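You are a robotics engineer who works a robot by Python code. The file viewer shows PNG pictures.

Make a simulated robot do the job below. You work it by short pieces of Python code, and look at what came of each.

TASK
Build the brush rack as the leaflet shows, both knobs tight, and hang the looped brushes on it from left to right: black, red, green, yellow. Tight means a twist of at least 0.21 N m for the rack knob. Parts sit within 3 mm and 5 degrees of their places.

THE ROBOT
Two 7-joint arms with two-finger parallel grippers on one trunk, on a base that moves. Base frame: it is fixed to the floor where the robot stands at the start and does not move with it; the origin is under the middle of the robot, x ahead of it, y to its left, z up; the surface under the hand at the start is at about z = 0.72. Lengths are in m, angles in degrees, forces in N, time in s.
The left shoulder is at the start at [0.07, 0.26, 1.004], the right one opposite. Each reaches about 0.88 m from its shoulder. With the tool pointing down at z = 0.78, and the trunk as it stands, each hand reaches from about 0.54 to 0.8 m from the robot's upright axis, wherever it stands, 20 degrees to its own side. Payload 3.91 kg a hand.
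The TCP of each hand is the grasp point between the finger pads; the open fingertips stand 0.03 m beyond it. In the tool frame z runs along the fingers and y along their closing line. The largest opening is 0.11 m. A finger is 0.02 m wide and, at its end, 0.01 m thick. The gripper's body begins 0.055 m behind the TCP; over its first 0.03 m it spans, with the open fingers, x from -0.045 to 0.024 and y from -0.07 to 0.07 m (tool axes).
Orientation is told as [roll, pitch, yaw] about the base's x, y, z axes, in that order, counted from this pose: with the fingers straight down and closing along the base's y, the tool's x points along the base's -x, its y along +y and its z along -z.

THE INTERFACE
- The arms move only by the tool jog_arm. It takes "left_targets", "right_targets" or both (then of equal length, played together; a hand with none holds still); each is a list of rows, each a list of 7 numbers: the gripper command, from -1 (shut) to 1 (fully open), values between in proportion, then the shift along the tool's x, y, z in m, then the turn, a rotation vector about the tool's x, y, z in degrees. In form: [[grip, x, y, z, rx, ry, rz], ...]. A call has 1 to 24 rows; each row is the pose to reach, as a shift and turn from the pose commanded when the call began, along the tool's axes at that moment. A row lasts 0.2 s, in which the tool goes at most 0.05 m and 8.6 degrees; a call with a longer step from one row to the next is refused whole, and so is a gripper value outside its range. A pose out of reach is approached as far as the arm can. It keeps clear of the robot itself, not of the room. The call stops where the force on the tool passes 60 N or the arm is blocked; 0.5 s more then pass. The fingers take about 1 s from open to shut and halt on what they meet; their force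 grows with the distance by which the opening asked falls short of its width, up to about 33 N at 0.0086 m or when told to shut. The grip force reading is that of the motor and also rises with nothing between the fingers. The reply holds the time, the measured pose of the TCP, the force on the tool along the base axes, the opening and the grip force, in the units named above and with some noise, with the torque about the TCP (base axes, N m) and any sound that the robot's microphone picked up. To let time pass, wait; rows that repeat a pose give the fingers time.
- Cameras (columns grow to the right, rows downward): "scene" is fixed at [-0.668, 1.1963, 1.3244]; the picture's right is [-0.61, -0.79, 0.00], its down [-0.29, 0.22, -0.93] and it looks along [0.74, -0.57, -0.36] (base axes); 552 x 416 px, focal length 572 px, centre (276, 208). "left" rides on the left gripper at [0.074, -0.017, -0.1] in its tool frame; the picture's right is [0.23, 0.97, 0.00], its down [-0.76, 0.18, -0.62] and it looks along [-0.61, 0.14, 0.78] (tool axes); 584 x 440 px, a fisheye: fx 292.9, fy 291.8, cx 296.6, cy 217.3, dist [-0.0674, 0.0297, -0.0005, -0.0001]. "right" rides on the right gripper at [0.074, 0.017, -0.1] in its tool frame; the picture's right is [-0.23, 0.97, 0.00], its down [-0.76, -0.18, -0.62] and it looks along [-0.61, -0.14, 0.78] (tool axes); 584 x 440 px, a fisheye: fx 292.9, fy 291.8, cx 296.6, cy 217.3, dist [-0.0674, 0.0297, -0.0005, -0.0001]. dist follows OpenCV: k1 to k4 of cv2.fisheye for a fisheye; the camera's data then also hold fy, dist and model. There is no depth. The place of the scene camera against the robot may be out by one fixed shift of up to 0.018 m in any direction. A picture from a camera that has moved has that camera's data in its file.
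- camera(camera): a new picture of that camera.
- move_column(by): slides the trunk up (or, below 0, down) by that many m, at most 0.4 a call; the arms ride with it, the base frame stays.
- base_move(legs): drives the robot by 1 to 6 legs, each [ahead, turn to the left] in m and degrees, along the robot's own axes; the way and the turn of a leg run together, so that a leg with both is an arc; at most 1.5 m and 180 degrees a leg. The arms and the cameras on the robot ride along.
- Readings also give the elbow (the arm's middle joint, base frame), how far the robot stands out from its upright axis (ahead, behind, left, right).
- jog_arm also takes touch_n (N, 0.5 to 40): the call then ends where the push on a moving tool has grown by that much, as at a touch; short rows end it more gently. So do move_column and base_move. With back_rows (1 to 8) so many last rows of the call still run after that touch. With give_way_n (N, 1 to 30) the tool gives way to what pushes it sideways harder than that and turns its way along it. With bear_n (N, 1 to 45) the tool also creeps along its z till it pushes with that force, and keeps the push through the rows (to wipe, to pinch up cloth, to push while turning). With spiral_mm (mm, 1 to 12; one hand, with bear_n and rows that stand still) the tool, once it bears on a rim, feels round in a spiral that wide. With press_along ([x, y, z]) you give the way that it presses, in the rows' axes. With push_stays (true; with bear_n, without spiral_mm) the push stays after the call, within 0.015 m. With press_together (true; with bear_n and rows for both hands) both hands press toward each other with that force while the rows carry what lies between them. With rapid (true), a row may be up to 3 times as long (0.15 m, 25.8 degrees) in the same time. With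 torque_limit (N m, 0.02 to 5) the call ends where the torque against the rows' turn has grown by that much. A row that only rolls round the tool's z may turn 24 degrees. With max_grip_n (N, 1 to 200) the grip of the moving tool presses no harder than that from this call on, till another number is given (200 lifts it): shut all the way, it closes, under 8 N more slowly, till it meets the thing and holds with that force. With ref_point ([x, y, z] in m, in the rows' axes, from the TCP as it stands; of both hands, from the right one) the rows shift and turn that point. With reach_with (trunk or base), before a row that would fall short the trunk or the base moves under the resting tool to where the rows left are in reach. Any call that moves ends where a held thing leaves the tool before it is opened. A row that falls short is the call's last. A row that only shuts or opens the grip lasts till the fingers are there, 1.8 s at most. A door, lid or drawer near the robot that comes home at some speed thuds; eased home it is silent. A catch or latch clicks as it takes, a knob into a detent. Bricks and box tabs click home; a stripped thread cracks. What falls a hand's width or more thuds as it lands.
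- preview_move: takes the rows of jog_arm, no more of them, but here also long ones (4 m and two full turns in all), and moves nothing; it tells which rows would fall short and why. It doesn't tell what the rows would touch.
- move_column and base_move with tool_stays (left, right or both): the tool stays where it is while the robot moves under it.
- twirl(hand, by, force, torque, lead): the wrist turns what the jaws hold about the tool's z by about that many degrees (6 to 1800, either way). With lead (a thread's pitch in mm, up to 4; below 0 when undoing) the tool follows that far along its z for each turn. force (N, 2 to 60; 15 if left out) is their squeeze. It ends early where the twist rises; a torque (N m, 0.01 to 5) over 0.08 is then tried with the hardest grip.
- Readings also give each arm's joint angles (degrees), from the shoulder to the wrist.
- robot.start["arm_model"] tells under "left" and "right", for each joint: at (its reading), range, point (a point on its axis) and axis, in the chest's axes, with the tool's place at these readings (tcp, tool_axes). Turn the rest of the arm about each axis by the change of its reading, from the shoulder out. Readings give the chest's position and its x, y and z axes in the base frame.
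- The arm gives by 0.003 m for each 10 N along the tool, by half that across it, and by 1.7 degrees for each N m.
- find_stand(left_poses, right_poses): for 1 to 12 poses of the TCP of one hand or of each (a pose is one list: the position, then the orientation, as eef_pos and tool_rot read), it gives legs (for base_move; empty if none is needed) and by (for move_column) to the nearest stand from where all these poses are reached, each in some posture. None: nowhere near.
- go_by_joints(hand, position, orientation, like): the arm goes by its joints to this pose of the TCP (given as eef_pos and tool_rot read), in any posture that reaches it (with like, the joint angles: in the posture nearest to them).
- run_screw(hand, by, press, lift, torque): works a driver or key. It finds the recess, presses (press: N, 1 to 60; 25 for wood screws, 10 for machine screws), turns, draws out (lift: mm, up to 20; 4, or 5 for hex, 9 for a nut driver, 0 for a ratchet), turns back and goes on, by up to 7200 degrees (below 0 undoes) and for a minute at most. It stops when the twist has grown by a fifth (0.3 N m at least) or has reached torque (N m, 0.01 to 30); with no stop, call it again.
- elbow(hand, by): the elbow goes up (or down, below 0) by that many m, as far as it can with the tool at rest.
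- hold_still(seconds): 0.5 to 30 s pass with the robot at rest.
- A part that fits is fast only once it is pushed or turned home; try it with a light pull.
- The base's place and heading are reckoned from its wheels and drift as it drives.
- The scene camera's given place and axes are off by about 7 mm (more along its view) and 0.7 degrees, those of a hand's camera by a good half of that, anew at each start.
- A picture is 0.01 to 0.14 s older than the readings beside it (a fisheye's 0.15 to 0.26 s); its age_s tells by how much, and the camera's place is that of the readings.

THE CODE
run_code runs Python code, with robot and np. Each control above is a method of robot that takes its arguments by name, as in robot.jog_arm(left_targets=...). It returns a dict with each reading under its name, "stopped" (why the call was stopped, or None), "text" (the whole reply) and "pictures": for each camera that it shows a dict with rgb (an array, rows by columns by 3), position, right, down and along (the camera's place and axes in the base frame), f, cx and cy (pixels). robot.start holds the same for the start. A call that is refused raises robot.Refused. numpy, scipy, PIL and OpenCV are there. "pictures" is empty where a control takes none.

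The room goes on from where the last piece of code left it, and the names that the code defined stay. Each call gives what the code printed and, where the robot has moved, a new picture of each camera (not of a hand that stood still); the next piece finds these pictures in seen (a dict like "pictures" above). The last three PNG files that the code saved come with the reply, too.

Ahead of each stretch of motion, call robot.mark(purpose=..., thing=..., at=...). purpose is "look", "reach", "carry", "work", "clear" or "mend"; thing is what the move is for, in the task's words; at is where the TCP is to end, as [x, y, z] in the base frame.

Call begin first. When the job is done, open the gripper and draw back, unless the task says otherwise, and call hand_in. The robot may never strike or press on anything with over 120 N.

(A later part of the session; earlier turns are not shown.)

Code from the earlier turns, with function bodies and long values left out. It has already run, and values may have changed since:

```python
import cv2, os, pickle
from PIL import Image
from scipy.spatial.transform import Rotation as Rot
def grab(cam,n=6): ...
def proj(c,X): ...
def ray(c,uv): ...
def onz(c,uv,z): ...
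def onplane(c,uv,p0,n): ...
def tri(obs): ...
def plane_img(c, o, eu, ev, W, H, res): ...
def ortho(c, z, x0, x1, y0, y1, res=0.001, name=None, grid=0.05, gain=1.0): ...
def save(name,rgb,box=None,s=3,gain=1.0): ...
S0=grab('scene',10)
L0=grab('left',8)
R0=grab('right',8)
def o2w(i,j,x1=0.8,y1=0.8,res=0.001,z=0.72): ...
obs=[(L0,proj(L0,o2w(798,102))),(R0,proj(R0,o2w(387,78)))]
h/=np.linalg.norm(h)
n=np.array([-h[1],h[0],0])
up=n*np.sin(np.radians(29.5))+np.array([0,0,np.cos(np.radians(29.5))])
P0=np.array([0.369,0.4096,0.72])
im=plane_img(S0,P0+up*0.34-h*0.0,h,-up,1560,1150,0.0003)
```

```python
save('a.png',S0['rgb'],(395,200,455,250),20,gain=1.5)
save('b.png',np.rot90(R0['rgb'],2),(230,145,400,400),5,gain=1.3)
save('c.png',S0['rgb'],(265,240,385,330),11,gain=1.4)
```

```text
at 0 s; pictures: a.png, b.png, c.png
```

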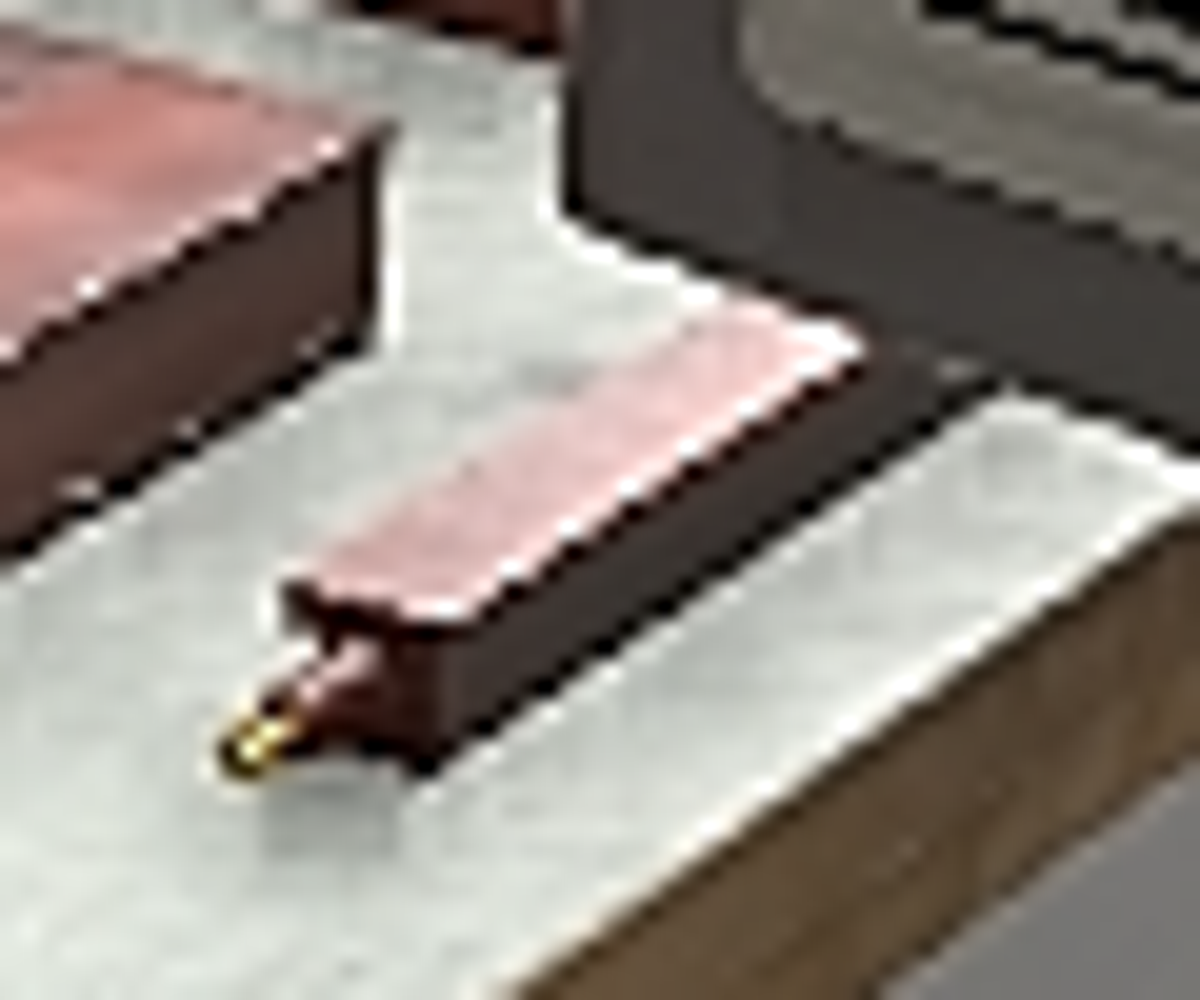

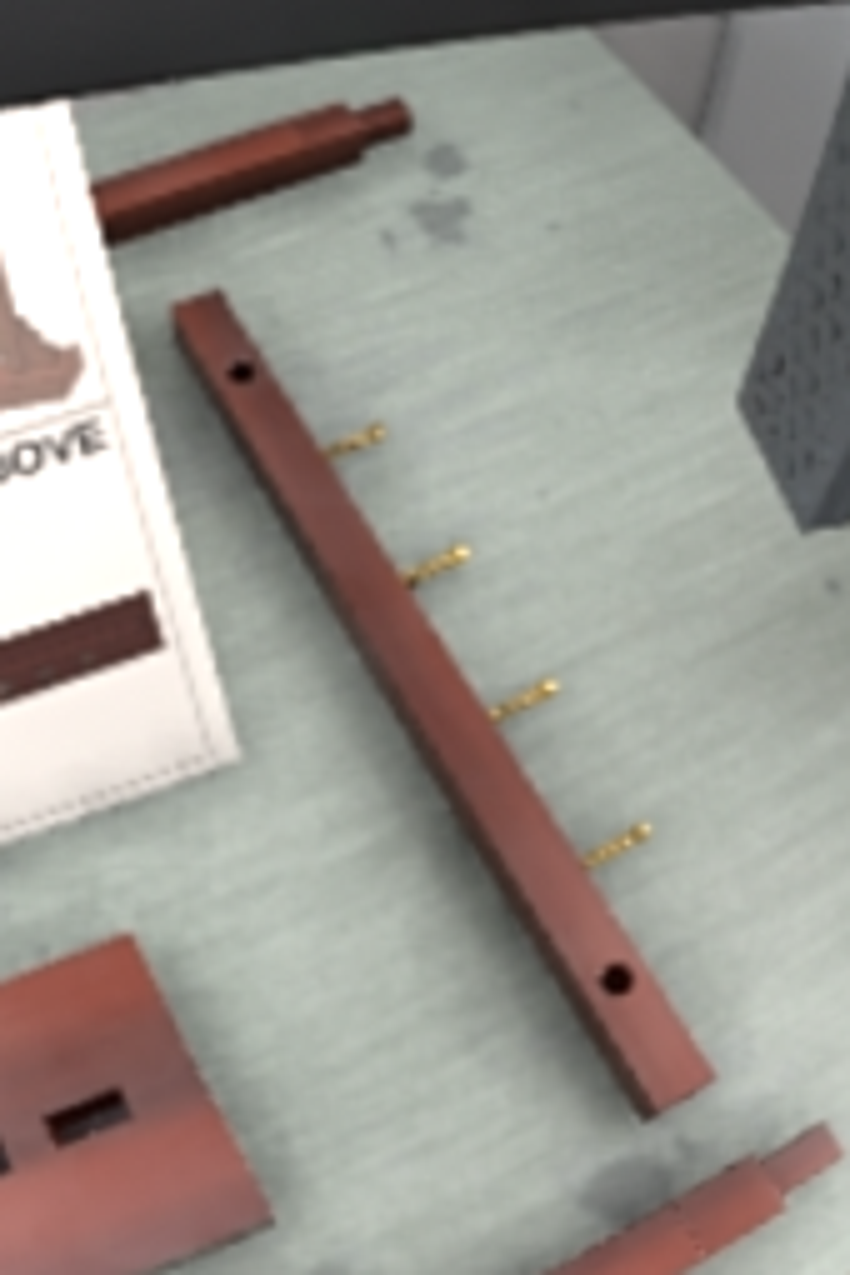

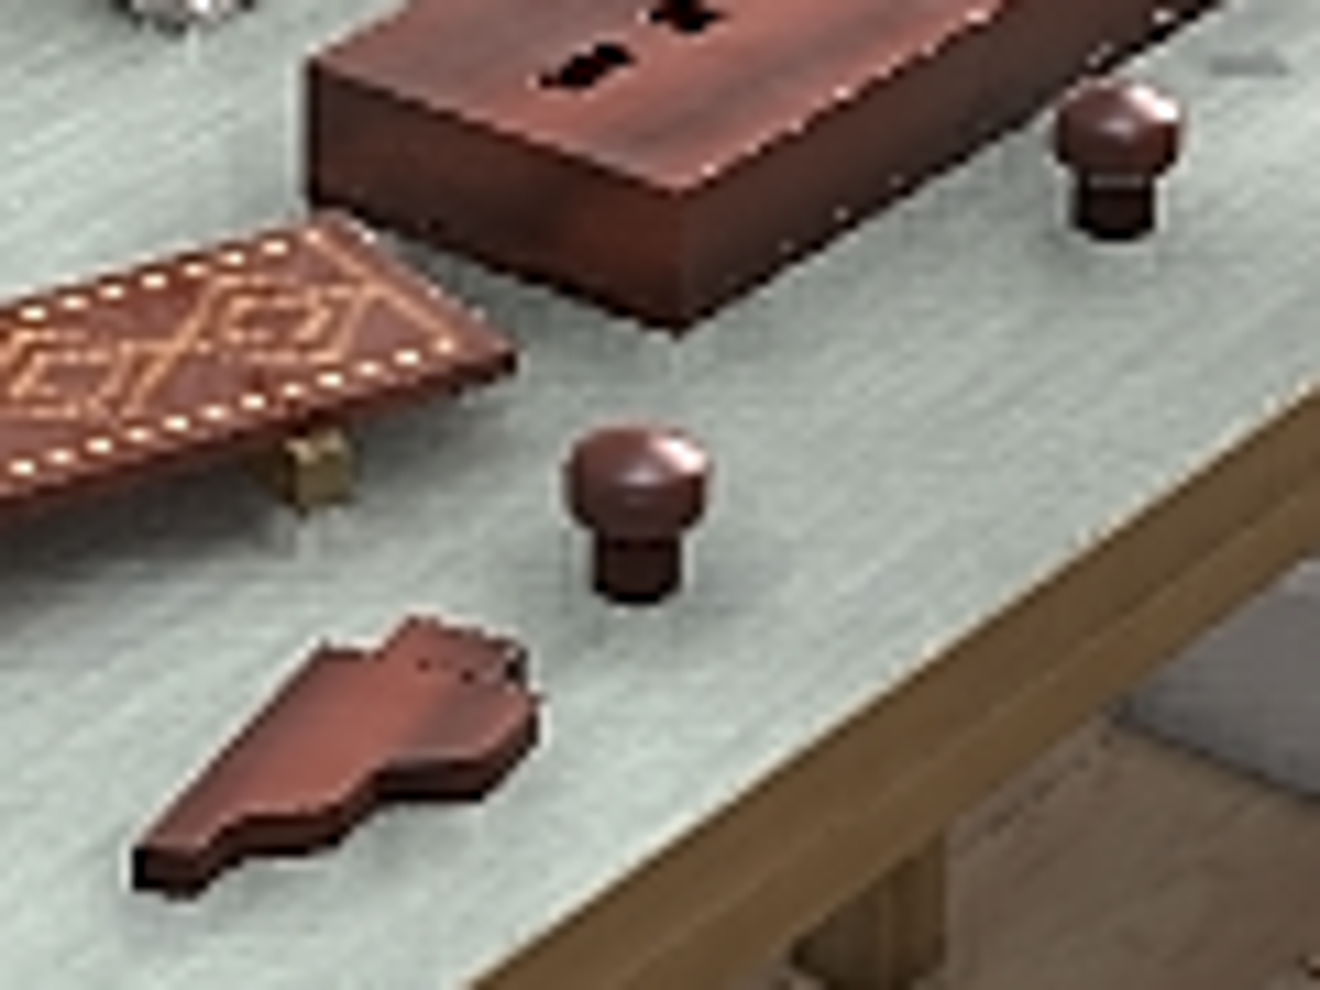

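```python
from scipy.optimize import least_squares
AM=robot.start['arm_model']
R_down=np.array([[-1,0,0],[0,1,0],[0,0,-1.]])  # columns tool axes
def rpy2R(r): return Rot.from_euler('xyz',r,degrees=True).as_matrix()@R_down
def R2rpy(R): return Rot.from_matrix(R@R_down.T).as_euler('xyz',degrees=True)
def rodr(a,t):
    K=np.array([[0,-a[2],a[1]],[a[2],0,-a[0]],[-a[1],a[0],0]]); return np.eye(3)+np.sin(t)*K+(1-np.cos(t))*K@K
_M={h:dict(at=np.array(AM[h]['at']),pt=np.array(AM[h]['point']),ax=np.array(AM[h]['axis'])/np.linalg.norm(AM[h]['axis'],axis=1)[:,None],tcp=np.array(AM[h]['tcp']),R=np.array(AM[h]['tool_axes']).T,rng=np.array(AM[h]['range'])) for h in ('left','right')}
def fk(h,q):
    m=_M[h];R=np.eye(3);t=np.zeros(3);pts=[];axs=[]
    for i in range(7):
        pts.append(R@m['pt'][i]+t);axs.append(R@m['ax'][i])
        Ri=rodr(m['ax'][i],np.radians(q[i]-m['at'][i]));ti=m['pt'][i]-Ri@m['pt'][i]
        t=R@ti+t;R=R@Ri
    return R@m['tcp']+t,R@m['R'],np.array(pts),np.array(axs)
for h in('left','right'):
    p,R,pts,axs=fk(h,np.zeros(7));print(h,p.round(3));print(R.round(2));print(pts.round(3));print(axs.round(2))
# refine table frame from the right camera
for z in (0.755,0.76):
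    print(z,[onz(R0,proj(R0,o2w(*a)),z).round(4) for a in ((330,512),(760,414),(783,519),(378,554),(414,546),(698,481),(733,473))])
print('table edge',o2w(1190,537),o2w(830,620),o2w(1068,20))
ortho(S0,0.72,-0.15,0.75,-0.2,1.0,0.001,'a.png')
save('b.png',S0['rgb'],(190,0,330,170),7,gain=1.8)
save('c.png',S0['rgb'],(380,0,552,240),5,gain=1.5)
```

```text
left [ 0.07   0.26  -0.878]
[[-1. -0. -0.]
 [-0.  1.  0.]
 [ 0.  0. -1.]]
[[ 0.07   0.188  0.   ]
 [ 0.07   0.26   0.   ]
 [ 0.07   0.26  -0.113]
 [ 0.101  0.26  -0.378]
 [ 0.07   0.26  -0.61 ]
 [ 0.07   0.26  -0.688]
 [ 0.07   0.26  -0.743]]
[[ 0. -1. -0.]
 [ 1. -0.  0.]
 [-0. -0.  1.]
 [ 0. -1. -0.]
 [ 1.  0. -0.]
 [ 0. -1. -0.]
 [ 0. -0.  1.]]
right [ 0.07  -0.26  -0.878]
[[-1.  0.  0.]
 [ 0.  1.  0.]
 [-0.  0. -1.]]
[[ 0.07  -0.188  0.   ]
 [ 0.07  -0.26  -0.   ]
 [ 0.07  -0.26  -0.114]
 [ 0.101 -0.26  -0.378]
 [ 0.07  -0.26  -0.611]
 [ 0.07  -0.26  -0.688]
 [ 0.07  -0.26  -0.743]]
[[ 0. -1. -0.]
 [-1. -0. -0.]
 [ 0.  0. -1.]
 [-0. -1. -0.]
 [-1.  0. -0.]
 [-0. -1. -0.]
 [ 0.  0. -1.]]
0.755 [array([0.2844, 0.4359, 0.755 ]), array([0.3749, 0.0388, 0.755 ]), array([0.278 , 0.0175, 0.755 ]), array([0.2457, 0.3915, 0.755 ]), array([0.253 , 0.3583, 0.755 ]), array([0.3131, 0.096 , 0.755 ]), array([0.3205, 0.0637, 0.755 ])]
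0.76 [array([0.2839, 0.431 , 0.76  ]), array([0.3734, 0.0386, 0.76  ]), array([0.2775, 0.0176, 0.76  ]), array([0.2456, 0.3872, 0.76  ]), array([0.2529, 0.3543, 0.76  ]), array([0.3122, 0.0952, 0.76  ]), array([0.3195, 0.0632, 0.76  ])]
table edge [ 0.263 -0.39   0.72 ] [ 0.18 -0.03  0.72] [ 0.78  -0.268  0.72 ]
at 0 s; pictures: a.png, b.png, c.png
```

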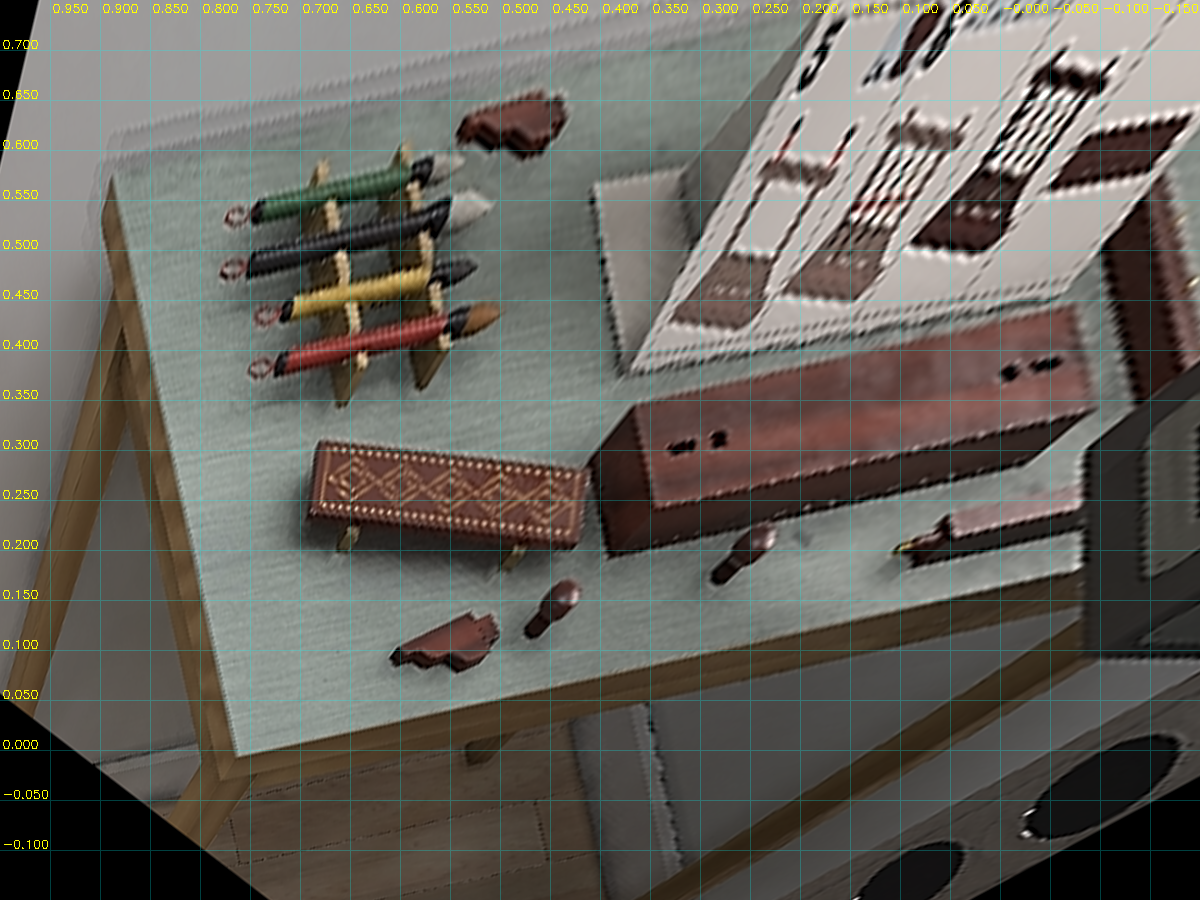

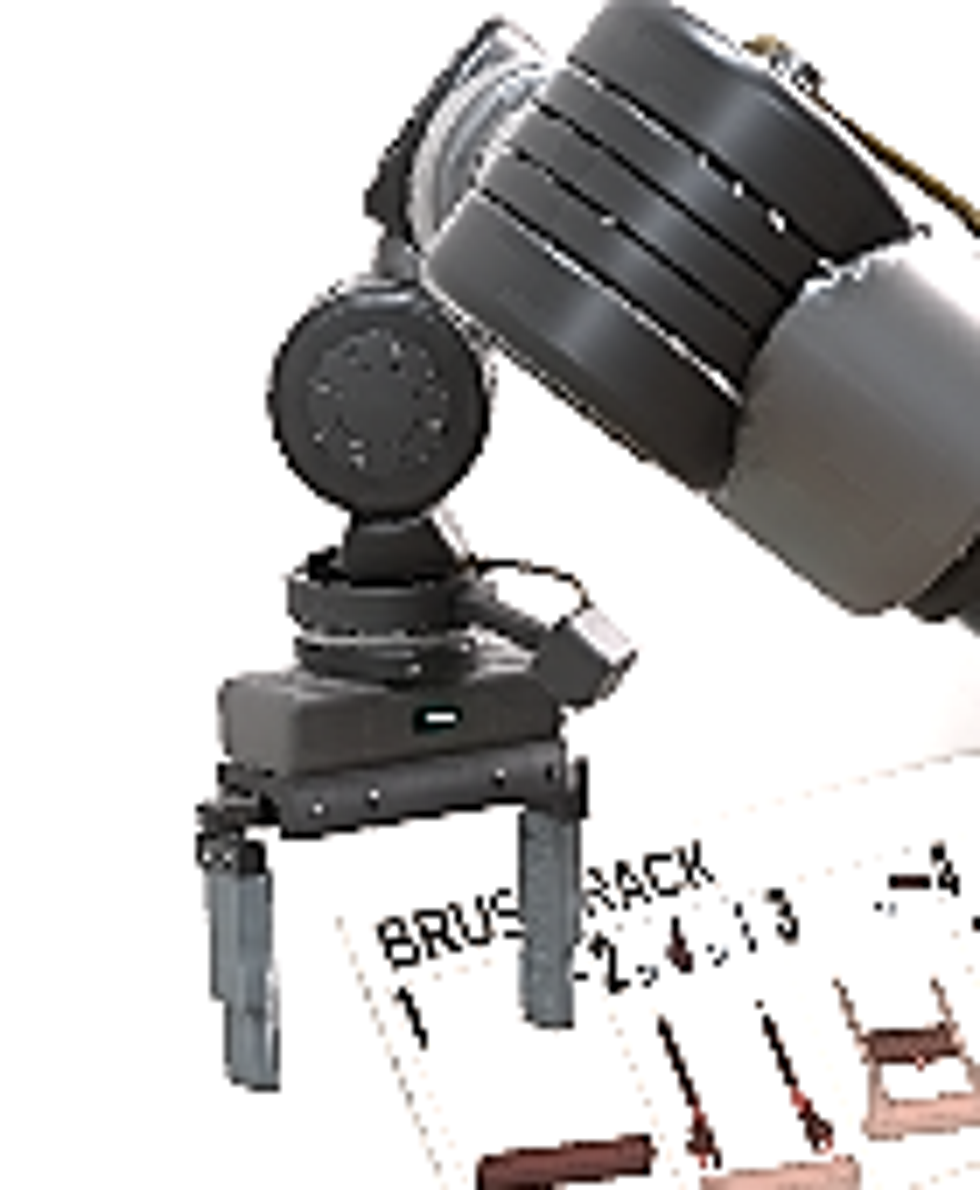

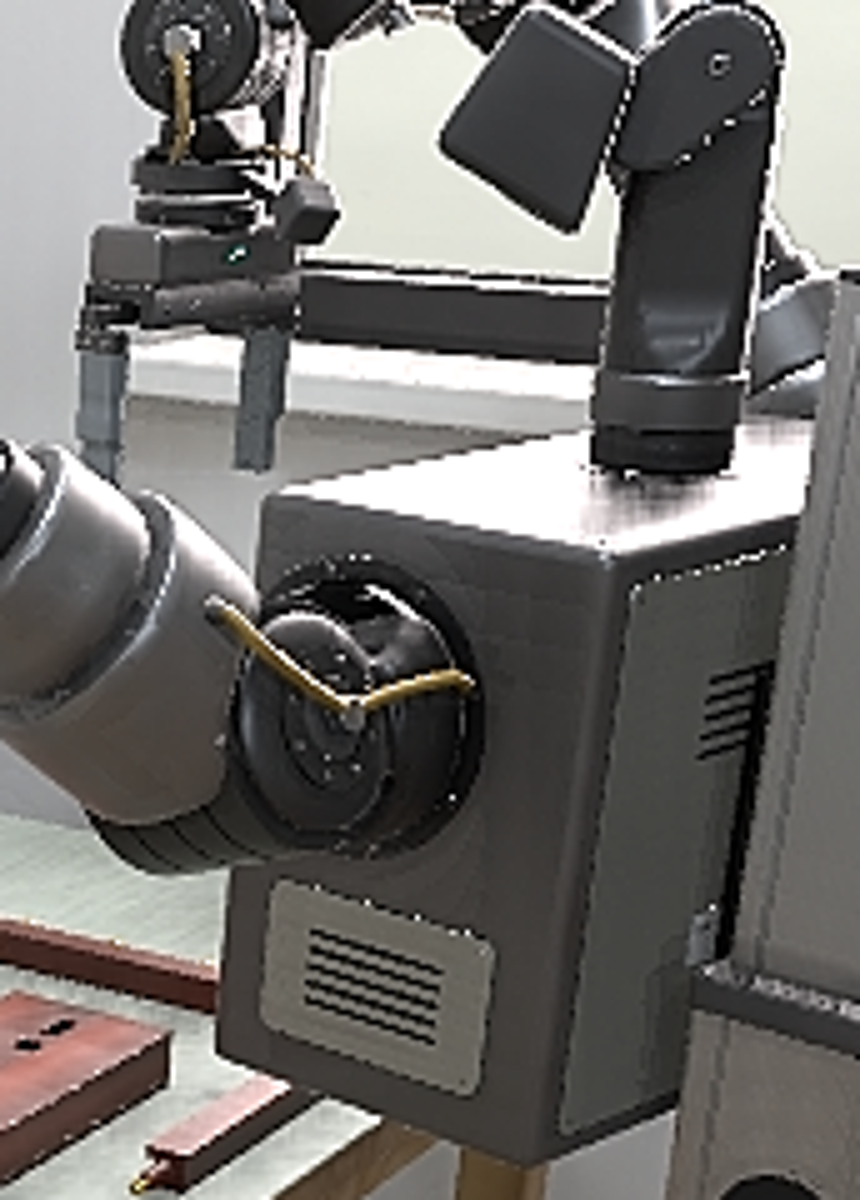

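```python
TH=np.radians(12.9);C0=np.array([0.283,0.226,0.72])
N=np.array([np.cos(TH),np.sin(TH),0]);U=np.array([np.sin(TH),-np.cos(TH),0]);Z=np.array([0,0,1.])
B=np.array([U,N,Z]).T
def T2W(p): return C0+B@np.array(p,float)
def W2T(p): return B.T@(np.array(p,float)-C0)
np.set_printoptions(precision=4,suppress=True,linewidth=150)
print('other table',W2T(onz(S0,(50,415),0.72)),W2T(onz(S0,(0,373),0.72)))
# chest corners from the scene picture
for nm,uv in dict(ftl=(380+262/5,497/5),fbl=(380+218/5,1055/5),btl=(380+608/5,555/5),bbl=(380+525/5,1165/5)).items():
    print(nm,onplane(S0,uv,[0,0.17,0],[0,1,0]))
print('table back (left cam)',W2T(o2w(130,150)),W2T(o2w(390,110)))
print('br1',[W2T(onz(L0,proj(L0,o2w(*a)),0.73)) for a in((225,180),(299,158),(303,167),(321,163),(325,187),(293,207))])
print('postB',[W2T(onz(R0,proj(R0,o2w(*a)),0.74)) for a in((802,70),(922,41),(927,57),(954,42))])
print('postA',[W2T(onz(R0,proj(R0,o2w(*a)),0.74)) for a in((720,592),(932,543),(937,563),(961,546))])
print('rail',[W2T(onz(R0,proj(R0,o2w(*a)),0.74)) for a in((844,192),(908,468),(888,235),(904,297),(918,358),(933,420))])
print('corner',W2T(o2w(1190,537)),W2T(o2w(1068,20)))
print('robot',W2T([0,0,0]))
def ikq(h,p,R,q0,w=0.0,qref=None):
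    # damped least squares in chest frame, with joint limits
    m=_M[h];lo,hi=m['rng'].T;q=np.clip(np.array(q0,float),lo,hi)
    for it in range(60):
        pc,Rc,pts,axs=fk(h,q)
        e=np.r_[p-pc,0.3*Rot.from_matrix(R@Rc.T).as_rotvec()]
        if np.abs(e).max()<2e-4: return q,True
        J=np.r_[np.cross(axs,pc-pts).T,0.3*axs.T]
        act=np.ones(7,bool)
        for k in range(3):
            Ja=J*act;dq=Ja.T@np.linalg.solve(Ja@Ja.T+1e-4*np.eye(6),e)
            bad=((q<=lo+1e-6)&(dq<0))|((q>=hi-1e-6)&(dq>0))
            if not bad.any():break
            act&=~bad
        dq=np.degrees(dq);s=np.abs(dq).max()
        if s>20:dq*=20/s
        q=np.clip(q+dq,lo,hi)
    return q,False
import time
t=time.time();print(ikq('left',np.array([0.6,0.3,-0.22]),R_down,_M['left']['at']),time.time()-t, os.cpu_count())
```

```text
other table [-0.8406 -0.0032  0.    ] [-0.84    0.1549  0.    ]
ftl [0.1113 0.17   1.098 ]
fbl [0.1052 0.17   0.8396]
btl [-0.0553  0.17    1.0994]
bbl [-0.0572  0.17    0.84  ]
table back (left cam) [-0.3509  0.4569  0.    ] [-0.0885  0.4378  0.    ]
br1 [array([-0.2631,  0.3987,  0.01  ]), array([-0.1882,  0.4035,  0.01  ]), array([-0.1864,  0.394 ,  0.01  ]), array([-0.1684,  0.3939,  0.01  ]), array([-0.1699,  0.3703,  0.01  ]), array([-0.2045,  0.3583,  0.01  ])]
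postB [array([0.3162, 0.3642, 0.02  ]), array([0.4342, 0.3657, 0.02  ]), array([0.4355, 0.3497, 0.02  ]), array([0.4638, 0.3579, 0.02  ])]
postA [array([ 0.1283, -0.1048,  0.02  ]), array([ 0.3364, -0.1044,  0.02  ]), array([ 0.3368, -0.1241,  0.02  ]), array([ 0.3628, -0.1134,  0.02  ])]
rail [array([0.3293, 0.2416, 0.02  ]), array([ 0.33  , -0.0294,  0.02  ]), array([0.3611, 0.1921, 0.02  ]), array([0.3628, 0.1309, 0.02  ]), array([0.3628, 0.071 , 0.02  ]), array([0.3636, 0.01  , 0.02  ])]
corner [ 0.596 -0.157  0.   ] [0.5925 0.3742 0.    ]
robot [ 0.1571 -0.3263 -0.72  ]
(array([ 116.6118,   25.0073, -136.8841,   84.8011,  -57.1177,   26.8622,  147.6664]), True) 0.007393598556518555 2
at 0 s; pictures: none, as the robot has not moved
```

```python
def mkR(z,x):
    z=np.array(z,float);z/=np.linalg.norm(z);x=np.array(x,float);x-=z*(x@z);x/=np.linalg.norm(x);return np.array([x,np.cross(z,x),z]).T
def Rz(a): return Rot.from_euler('z',a,degrees=True).as_matrix()
sd=lambda a:np.sin(np.radians(a));cd=lambda a:np.cos(np.radians(a))
def Rpick(l,cam=1,yaw=0): return Rz(yaw)@mkR((sd(l),0,-cd(l)),np.array([cd(l),0,sd(l)])*cam)
def Rfront(l,cam=1): return mkR((0,cd(l),-sd(l)),np.array([0,-sd(l),-cd(l)])*cam)
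def Rback(l,cam=1): return mkR((0,-cd(l),-sd(l)),np.array([0,sd(l),-cd(l)])*cam)
# stand=(u,n,heading rel. to N (left +),chest z world)
def standT(s): return np.array([s[0],s[1],s[3]-0.72]),Rz(90+s[2])
def boxd(P,c,hs,R=None):
    Q=P-np.array(c)
    if R is not None:Q=Q@R
    d=np.abs(Q)-np.array(hs);return np.linalg.norm(np.maximum(d,0),axis=1)+np.minimum(d.max(1),0)
_lo=W2T(P0);_lr=W2T(P0+h_*0.425) if False else None
LP=W2T(P0);Lh=B.T@np.array([0.175,-0.985,0]);Lh/=np.linalg.norm(Lh);Ln=np.cross(Z,Lh);Lu=Ln*sd(29.5)+Z*cd(29.5)
ENV={'table':((-0.03,0.143,-0.03),(0.63,0.3,0.03),None),'wall':((0,0.545,0.3),(2,0.1,1.5),None),
 'leaf':(LP+Lh*0.212+Lu*0.152,(0.214,0.153,0.002),np.array([Lh,Lu,np.cross(Lh,Lu)]).T),
 'leafb':(LP+Lh*0.212+Ln*0.14+Z*0.11,(0.214,0.02,0.11),np.array([Lh,Ln,Z]).T),
 'base':((0,0,0.02),(0.203,0.05,0.02),None)}
def spheres(hd,q,gap=0.06):
    p,R,pts,axs=fk(hd,q);S=[]
    for t in(0.35,0.6,0.8):S.append(np.r_[pts[1]+(pts[3]-pts[1])*t,0.055])
    S.append(np.r_[pts[3],0.06])
    for t in(0.3,0.55,0.8):S.append(np.r_[pts[3]+(pts[4]-pts[3])*t,0.045])
    S.append(np.r_[pts[4],0.05]);S.append(np.r_[pts[5],0.046])
    T=[(0,0,-0.13,0.037),(0.082,0.017*(1 if hd=='right' else -1),-0.108,0.023)]
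    for y in(-0.05,-0.017,0.017,0.05):
        for x in(-0.037,0.016):
            for z in(-0.063,-0.095):T.append((x,y,z,0.009))
    for s in(-1,1):T.append((0,s*(gap/2+0.008),-0.045,0.012))
    T=np.array(T);return np.r_[np.array(S),np.c_[p+T[:,:3]@R.T,T[:,3]]]
def clear(hd,q,s,env=None,gap=0.06,detail=False):
    S=spheres(hd,q,gap);t,Rs=standT(s);Pw=t+S[:,:3]@Rs.T;out={}
    for k,(c,hs,R) in (env or ENV).items():
        d=boxd(Pw,c,hs,R)-S[:,3];out[k]=(d.min(),int(d.argmin()))
    for k,(c,hs) in dict(chest=((0.035,0,-0.035),(0.092,0.17,0.13)),col=((-0.13,0,-0.4),(0.07,0.09,0.6)),head=((0.06,0,0.24),(0.1,0.06,0.14))).items():
        d=(boxd(S[:,:3],c,hs)-S[:,3])[2:];out[k]=(d.min(),int(d.argmin())+2)
    if detail:return out
    k=min(out,key=lambda k:out[k][0]);return out[k][0],k,out[k][1]
def margin(hd,q):
    lo,hi=_M[hd]['rng'].T;return np.minimum(q-lo,hi-q).min()
rng_=np.random.default_rng(0)
def sols(hd,pT,RT,s,n=24):
    t,Rs=standT(s);p=Rs.T@(np.array(pT)-t);R=Rs.T@RT;lo,hi=_M[hd]['rng'].T;out=[]
    if np.linalg.norm(p-R[:,2]*0.19-_M[hd]['pt'][1])>0.69:return out
    for i in range(n):
        q,ok=ikq(hd,p,R,lo+(hi-lo)*(0.15+0.7*rng_.random(7)))
        if ok:out.append(q)
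    return out
def best(hd,pT,RT,s,n=24,env=None,mincl=0.005):
    c=[(margin(hd,q),clear(hd,q,s,env),q) for q in sols(hd,pT,RT,s,n)]
    if not c:return None
    c.sort(key=lambda a:-(min(a[0],30)-1000*max(0,mincl-a[1][0])));return c[0]
def show(nm,hd,pT,RT,s,n=24,env=None):
    b=best(hd,pT,RT,s,n,env)
    print('  %-14s %-5s'%(nm,hd),'none' if b is None else 'm%4.0f cl %.3f %s/%d'%(b[0],*b[1]),'' if b is None else b[2].round(0))
for s in [(0.157,-0.326,-12.9,1.004),(0.157,-0.326,-12.9,1.12),(0.157,-0.326,0,1.1),(0.165,-0.28,-5,1.12)]:
    print(s)
    for l in(0,30,45):
        for cam in(1,-1):
            R=Rpick(l,cam);show('br1 %d %d'%(l,cam),'left',np.array([-0.21,0.381,0.002+0.01*sd(l)])-0.03*R[:,2],R,s)
    for l in(0,20,45):
        for cam in(1,-1):
            R=Rpick(l,cam);show('postB %d %d'%(l,cam),'right',np.array([0.38,0.356,0.002+0.01*sd(l)])-0.03*R[:,2],R,s)
```

```text
(0.157, -0.326, -12.9, 1.004)
  br1 0 1        left  m  15 cl 0.005 wall/12 [103.  10. 120.  56.  69.  28. -55.]
  br1 0 -1       left  m  18 cl 0.005 wall/26 [104.  10. 123.  58.  66.  30. 122.]
  br1 30 1       left  m   5 cl 0.005 wall/11 [  98.   44. -129.   36.  -66.   59. -167.]
  br1 30 -1      left  m  11 cl 0.005 wall/25 [  95.   41. -128.   28.  -73.   62.    5.]
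  br1 45 1       left  m  12 cl 0.005 wall/11 [  95.   48. -135.   37.  -39.   77. -149.]
  br1 45 -1      left  m  13 cl 0.005 wall/25 [  94.   47. -134.   34.  -45.   79.   26.]
  postB 0 1      right m  10 cl 0.030 wall/11 [ 79. -13.  -1.  12. -38. -92. -52.]
  postB 0 -1     right m   9 cl 0.030 wall/25 [  71.  -14.    0.   28.  -25. -101.  115.]
  postB 20 1     right m   5 cl 0.011 leafb/7 [  74.  -18.  -24.   22.   -7. -100.  -72.]
  postB 20 -1    right m   5 cl 0.016 leafb/7 [  74.  -18.  -23.   21.  -11. -100.  112.]
  postB 45 1     right none 
  postB 45 -1    right none 
(0.157, -0.326, -12.9, 1.12)
  br1 0 1        left  m  12 cl 0.005 wall/11 [  93.   37. -135.   52.  -55.   27. -145.]
  br1 0 -1       left  m   7 cl 0.005 wall/23 [ 81.  38. -96.  37. -77.   5.  12.]
  br1 30 1       left  m  14 cl 0.005 wall/11 [ 65.  25.  35.  16.  55. -97.  13.]
  br1 30 -1      left  m  19 cl 0.005 wall/25 [  80.   38. -127.   21.  -54.   65.   15.]
  br1 45 1       left  m  17 cl 0.005 wall/11 [  72.   43. -129.   19.   -6.   82. -128.]
  br1 45 -1      left  m  18 cl 0.005 wall/25 [  72.   43. -129.   20.   -6.   82.   53.]
  postB 0 1      right none 
  postB 0 -1     right none 
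  postB 20 1     right none 
  postB 20 -1    right none 
  postB 45 1     right none 
  postB 45 -1    right none 
(0.157, -0.326, 0, 1.1)
  br1 0 1        left  m  22 cl 0.005 wall/13 [ 63.  12.   8.  29. -42. -93. 117.]
  br1 0 -1       left  m   2 cl 0.005 wall/23 [ 75.  15.  -9.   4. -50. -74. -53.]
  br1 30 1       left  none 
  br1 30 -1      left  none 
  br1 45 1       left  none 
  br1 45 -1      left  none 
  postB 0 1      right m  14 cl 0.030 wall/13 [  88.    5. -121.   33.  -70.   25.   33.]
  postB 0 -1     right m  10 cl 0.030 wall/25 [ 86. -11. 114.  28.  74.  20. -20.]
  postB 20 1     right m   7 cl 0.030 wall/11 [  55.   -2.  -13.   48.  -33. -108.  -49.]
  postB 20 -1    right m   9 cl 0.030 wall/25 [ 84. -14. 118.  20.  69.  45. -13.]
  postB 45 1     right m   9 cl -0.027 leafb/6 [  62.   -6.  -44.   30.  -20. -106.  -48.]
  postB 45 -1    right m   8 cl -0.031 leafb/6 [  61.   -5.  -47.   33.   -9. -107.  122.]
(0.165, -0.28, -5, 1.12)
  br1 0 1        left  m  20 cl 0.005 wall/13 [ 90.   1. 121.  54.  64.  17. -54.]
  br1 0 -1       left  m  16 cl 0.005 wall/25 [ 88.   1. 115.  52.  68.  14. 129.]
  br1 30 1       left  m   6 cl 0.005 wall/11 [  83.   36. -119.   33.  -57.   53. -166.]
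  br1 30 -1      left  m  25 cl 0.005 wall/25 [  84.   37. -122.   38.  -52.   53.   20.]
  br1 45 1       left  m  14 cl 0.005 wall/11 [  75.   32. -128.   16.  -38.   82. -156.]
  br1 45 -1      left  m  13 cl 0.005 wall/25 [  75.   32. -128.   15.  -39.   83.   23.]
  postB 0 1      right m  21 cl 0.030 wall/13 [  91.    4. -126.   51.  -61.   23.   48.]
  postB 0 -1     right m   6 cl 0.030 wall/23 [  45.   -6.  -13.   63.   17. -109.   83.]
  postB 20 1     right m   9 cl 0.001 leaf/6 [  86.  -14. -138.   29.  -75.   23.   42.]
  postB 20 -1    right m   3 cl 0.030 wall/25 [  60.   -8.  -10.   32.  -73. -106.  169.]
  postB 45 1     right m   0 cl -0.016 leafb/6 [ 72. -20. 128.   2.  47.  86. 160.]
  postB 45 -1    right m   9 cl -0.011 leafb/6 [  65.  -14.  -43.   18.  -48. -102.  160.]
at 0 s; pictures: none, as the robot has not moved
```

```python
def Rdown(yaw): return Rz(yaw)@mkR((0,0,-1),(0,-1,0))  # yaw 0: camera towards the robot (-N)
poses=[]
def add(nm,hd,tip,R): poses.append((nm,hd,np.array(tip)-0.03*R[:,2],R))
add('br1 ins45','left',(-0.161,0.0,0.055),Rfront(45,1))
add('br1 ins30-','left',(-0.161,0.0,0.055),Rfront(30,-1))
add('pB ins0-','right',(-0.133,0.008,0.10),Rfront(0,-1))
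add('pB ins20-','right',(-0.133,0.008,0.10),Rfront(20,-1))
add('pB ins20+','right',(-0.133,0.008,0.13),Rfront(20,1))
add('br2 pick45','left',(-0.38,-0.10,0.009),Rpick(45,1,8))
add('br2 back45','left',(0.161,0,0.055),Rback(45,1))
add('br2 back45-','left',(0.161,0,0.055),Rback(45,-1))
add('pA pick45','right',(0.28,-0.115,0.009),Rpick(45,1))
add('pA back45','right',(0.133,0,0.11),Rback(45,1))
add('pan pick','left',(-0.38,0.02,0.008),Rdown(-19+90))
add('pan pick','left',(-0.38,0.02,0.008),Rdown(-19-90))
for sx in(1,-1):
    add('pan top%d'%sx,'left',(0,0.008,0.31),mkR((0,1,0),(sx,0,0)))
    add('pan bot%d'%sx,'left',(0,0.008,0.10),mkR((0,1,0),(sx,0,0)))
add('rail pick','right',(0.33,0.106,0.003),Rdown(0))
add('rail put','right',(0,0,0.27),Rdown(-90))
add('knobL','left',(-0.133,0,0.30),Rdown(0))
add('knobR','left',(0.133,0,0.30),Rdown(0))
add('knob2 pick','left',(-0.112,-0.09,0.015),Rdown(0))
for s in [(0.0,-0.45,0,1.25),(0.0,-0.55,0,1.15),(0.0,-0.36,0,1.36)]:
    print(s)
    for nm,hd,p,R in poses: show(nm,hd,p,R,s,16)
```

```text
(0.0, -0.45, 0, 1.25)
  br1 ins45      left  m  25 cl 0.056 base/27 [  59.   30. -113.  119.  -35.  -86.  145.]
  br1 ins30-     left  m  10 cl 0.043 base/27 [  55.   21. -117.  113.  -66. -105.    1.]
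  pB ins0-       right none 
  pB ins20-      right m   6 cl 0.062 base/23 [  55.  -17. -120.   82.  -20. -105.  -42.]
  pB ins20+      right m   7 cl 0.077 table/10 [  58.  -16. -120.   88.   -9. -108.  127.]
  br2 pick45     left  m  13 cl 0.040 table/19 [  35.   71.  -83.   91.  -28.   26. -159.]
  br2 back45     left  none 
  br2 back45-    left  none 
  pA pick45      right m   1 cl 0.008 base/11 [  72.   -6. -145.   98.  -83.   -9.  115.]
  pA back45      right none 
  pan pick       left  m  17 cl 0.071 table/28 [  83.   43. -130.   92.  -45.   -7. -151.]
  pan pick       left  m  29 cl 0.071 table/27 [  76.   46. -118.   91.  -52.  -10.   25.]
  pan top1       left  m  10 cl 0.025 chest/7 [ -5. -13. -62. 124.  62. -11.  48.]
  pan bot1       left  m  19 cl 0.016 base/28 [ -3.  -4. -65.  84.  65.   5.  92.]
  pan top-1      left  m   6 cl 0.027 chest/7 [   4.   -9.  -72.  123.   78.  -13. -131.]
  pan bot-1      left  m  16 cl 0.016 base/27 [ -8.  -7. -55.  86.  54.  11. -93.]
  rail pick      right m  18 cl 0.007 leaf/23 [ 67.  33. -96.  67. -66. -10. 122.]
  rail put       right m  21 cl 0.176 chest/2 [ 113.   -2. -115.  104.  -60.   17.  -74.]
  knobL          left  m   0 cl 0.215 chest/2 [ 115.   19. -112.  118.  -67.   15. -172.]
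  knobR          left  m   0 cl 0.107 head/2 [ 120.  -23. -119.   81.  -52.   33. -162.]
  knob2 pick     left  m   4 cl 0.052 base/27 [  -1.   -0.  -26.  112.   -2. -111.   28.]
(0.0, -0.55, 0, 1.15)
  br1 ins45      left  m  26 cl 0.056 base/27 [ 20.  18. -28. 118. -50. -87.  82.]
  br1 ins30-     left  m  25 cl 0.043 base/27 [  77.   27. -122.  119.  -28.  -87.  -34.]
  pB ins0-       right m   3 cl 0.033 base/11 [  69.  -20. -127.   76.  -20. -105.  -37.]
  pB ins20-      right m  12 cl 0.062 base/23 [  64.  -11. -105.   86.  -18.  -98.  -57.]
  pB ins20+      right m  13 cl 0.077 table/10 [  64.  -10.  -99.   89.  -22. -101.  121.]
  br2 pick45     left  m  27 cl 0.040 table/19 [  76.   69. -114.   91.  -28.   33. -145.]
  br2 back45     left  none 
  br2 back45-    left  none 
  pA pick45      right m   2 cl 0.008 base/11 [  91.   -6. -145.   99.  -79.    3.  102.]
  pA back45      right none 
  pan pick       left  m  15 cl 0.071 table/28 [  91.   38. -123.   78.  -59.    7. -157.]
  pan pick       left  m  11 cl 0.071 table/27 [ 81.  41. -99.  74. -73.  -3.  15.]
  pan top1       left  m   3 cl 0.048 chest/2 [ 19. -20. -55. 120.  74. -29.  38.]
  pan bot1       left  m  16 cl 0.016 base/28 [  7.  -7. -55.  95.  57.  -9.  79.]
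  pan top-1      left  m   2 cl 0.047 chest/2 [  18.  -21.  -54.  120.   73.  -29. -142.]
  pan bot-1      left  m  18 cl 0.016 base/27 [ 10.  -5. -61.  94.  63. -12. -98.]
  rail pick      right m  18 cl 0.007 leaf/23 [  84.   20. -117.   43.  -66.   17.  119.]
  rail put       right m   0 cl 0.172 chest/2 [ 113.   -4. -103.   72.  -84.   26. -105.]
  knobL          left  m   1 cl 0.202 chest/2 [ 118.   15. -105.   88.  -83.   27.  161.]
  knobR          left  none 
  knob2 pick     left  m   0 cl 0.052 base/28 [ 106.   -1. -147.  107.  -31.    2. -170.]
(0.0, -0.36, 0, 1.36)
  br1 ins45      left  m  27 cl 0.056 base/28 [-25.   4. -28. 107.  31. -34.  -5.]
  br1 ins30-     left  m  14 cl 0.043 base/27 [  -2.   23.  -80.   93.   70.  -26. -158.]
  pB ins0-       right none 
  pB ins20-      right none 
  pB ins20+      right m   0 cl 0.045 col/3 [ -6. -23. -74.  57.  74.  -5.   9.]
  br2 pick45     left  m  17 cl 0.040 table/19 [  42.   59. -130.   78.   17.   29. -148.]
  br2 back45     left  none 
  br2 back45-    left  none 
  pA pick45      right m   1 cl 0.008 base/11 [   8.   24.  -72.   92.   -2. -114.  -21.]
  pA back45      right m   1 cl 0.009 leaf/10 [ 74. -22. 145.  60.  65.  45.  56.]
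  pan pick       left  m  23 cl 0.071 table/28 [ -0.   0.  27.  90. -28. -89.  72.]
  pan pick       left  m  36 cl 0.071 table/27 [ 47.  49. -96.  87. -48. -25.  11.]
  pan top1       left  m  15 cl 0.002 col/4 [-27.  -8. -56. 113.  46.  11.  63.]
  pan bot1       left  m  12 cl 0.016 base/28 [-10. -11. -60.  53.  69.  27. 113.]
  pan top-1      left  m  20 cl 0.041 col/4 [ -17.   -3.  -69.  112.   63.    7. -114.]
  pan bot-1      left  m   1 cl 0.016 base/27 [ -4. -11. -76.  45.  83.  13. -56.]
  rail pick      right m  27 cl 0.007 leaf/23 [ 48.  36. -85.  69. -57. -23. 115.]
  rail put       right m   5 cl 0.141 head/2 [ 114.  -18. -137.  116.  -32.    1.  -55.]
  knobL          left  none 
  knobR          left  none 
  knob2 pick     left  m  25 cl 0.052 base/28 [-11.   9. -40. 104.  12. -90.  28.]
at 0 s; pictures: none, as the robot has not moved
```

```python
poses=[]
add('br1 ins30-','left',(-0.161,0.0,0.055),Rfront(30,-1))
add('pB ins0-','right',(-0.133,0.008,0.11),Rfront(0,-1))
add('pB ins20-','right',(-0.133,0.008,0.10),Rfront(20,-1))
add('pB ins45+','right',(-0.133,0.0,0.11),Rfront(45,1))
add('br2 pick','left',(-0.38,-0.10,0.002),Rpick(0,-1,8))
add('br2 top','right',(0.15,0,0.09),Rdown(90))
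add('br2 top-','right',(0.15,0,0.09),Rdown(-90))
add('pA pickR','right',(0.24,-0.115,0.002),Rpick(0,1))
add('pA pickL','left',(0.19,-0.115,0.002),Rpick(0,-1))
add('pA insL20-','left',(0.133,0.008,0.10),Rfront(20,-1))
add('pA insR20-','right',(0.133,0.008,0.10),Rfront(20,-1))
add('pan pick','left',(-0.38,0.02,0.008),Rdown(-19-90))
add('pan top','left',(0,0.008,0.31),mkR((0,1,0),(1,0,0)))
add('pan bot','left',(0,0.008,0.10),mkR((0,1,0),(1,0,0)))
add('pan top-','left',(0,0.008,0.31),mkR((0,1,0),(-1,0,0)))
add('rail pick','right',(0.33,0.106,0.003),Rdown(0))
add('rail put','right',(0,0,0.27),Rdown(-90))
add('knobL','left',(-0.133,0,0.30),Rdown(-90))
add('knobR','right',(0.133,0,0.30),Rdown(90))
add('knobR L','left',(0.133,0,0.30),Rdown(-90))
add('knob2 pickR','right',(-0.112,-0.09,0.015),Rdown(90))
print(' '*28,'|'.join('%-5s'%p[0][:5] for p in poses));print(' '*28,'|'.join('%-5s'%p[0][5:10] for p in poses))
t=time.time()
for s in [(0,-0.65,0,1.1),(0,-0.6,0,1.2),(0,-0.55,0,1.3),(-0.08,-0.6,0,1.15),(-0.08,-0.52,0,1.27),(0.08,-0.6,0,1.15),(0.157,-0.6,15,1.15),(0.1,-0.55,15,1.27)]:
    row=[]
    for nm,hd,p,R in poses:
        b=best(hd,p,R,s,10);row.append('  -  ' if b is None else '%3.0f%s '%(b[0],'!' if b[1][0]<0 else ' '))
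    print('%-28s'%str(s),'|'.join(row))
print(time.time()-t)
```

```text
br1 i|pB in|pB in|pB in|br2 p|br2 t|br2 t|pA pi|pA pi|pA in|pA in|pan p|pan t|pan b|pan t|rail |rail |knobL|knobR|knobR|knob2
                             ns30-|s0-  |s20- |s45+ |ick  |op   |op-  |ckR  |ckL  |sL20-|sR20-|ick  |op   |ot   |op-  |pick |put  |     |     | L   | pick
(0, -0.65, 0, 1.1)            36  |  3  | 14  |  8  |  9  |  0  | 13  | 15  |  -  | 14  | 26  |  6  | 14  | 18  | 17  |  -  |  -  |  6  |  4  |  -  |  -  
(0, -0.6, 0, 1.2)             32  |  0  | 10  | 12  |  5  |  7  |  -  |  8  |  -  |  -  |  5  | 19  | 11  | 17  | 10  | 16  | 12  |  8  | 12  |  -  |  -  
(0, -0.55, 0, 1.3)            19  |  -  |  0  |  9  | 19  | 17  | 21  | 24  |  -  |  0  | 13  | 27  |  0  | 14  | 15  | 16  | 14  | 19  | 16  |  -  |  3  
(-0.08, -0.6, 0, 1.15)        32  |  7  | 23  | 20  | 16  |  1  |  1  |  0  |  -  |  -  | 16  | 12  |  4  |  3  |  0  | 23  | 11  |  0  |  2  |  -  | 12  
(-0.08, -0.52, 0, 1.27)       19  |  9  | 15  | 25  | 24  |  2  |  3  |  4  |  -  |  -  | 14  | 30  |  0  |  5  |  5  | 31  |  0  |  5  |  2  |  -  | 14  
(0.08, -0.6, 0, 1.15)         31  |  -  |  -  |  -  | 17  | 12  |  -  |  3  |  3  | 23  | 21  | 18  | 10  | 21  | 12  | 21  |  -  |  2  |  7  |  1  |  -  
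(0.157, -0.6, 15, 1.15)       43  |  -  |  4  |  4  |  8  | 14  |  1  |  2  |  -  | 19  | 11  |  -  | 17  | 32  | 19  | 18  |  1  |  9  |  4  |  -  |  -  
(0.1, -0.55, 15, 1.27)        49  |  -  |  3  |  4  | 28  |  3  |  7  | 21  |  -  |  8  | 10  | 19  | 22  | 21  |  4  | 22  | 17  | 11  |  6  |  -  |  3  
61.546298027038574
at 0 s; pictures: none, as the robot has not moved
```

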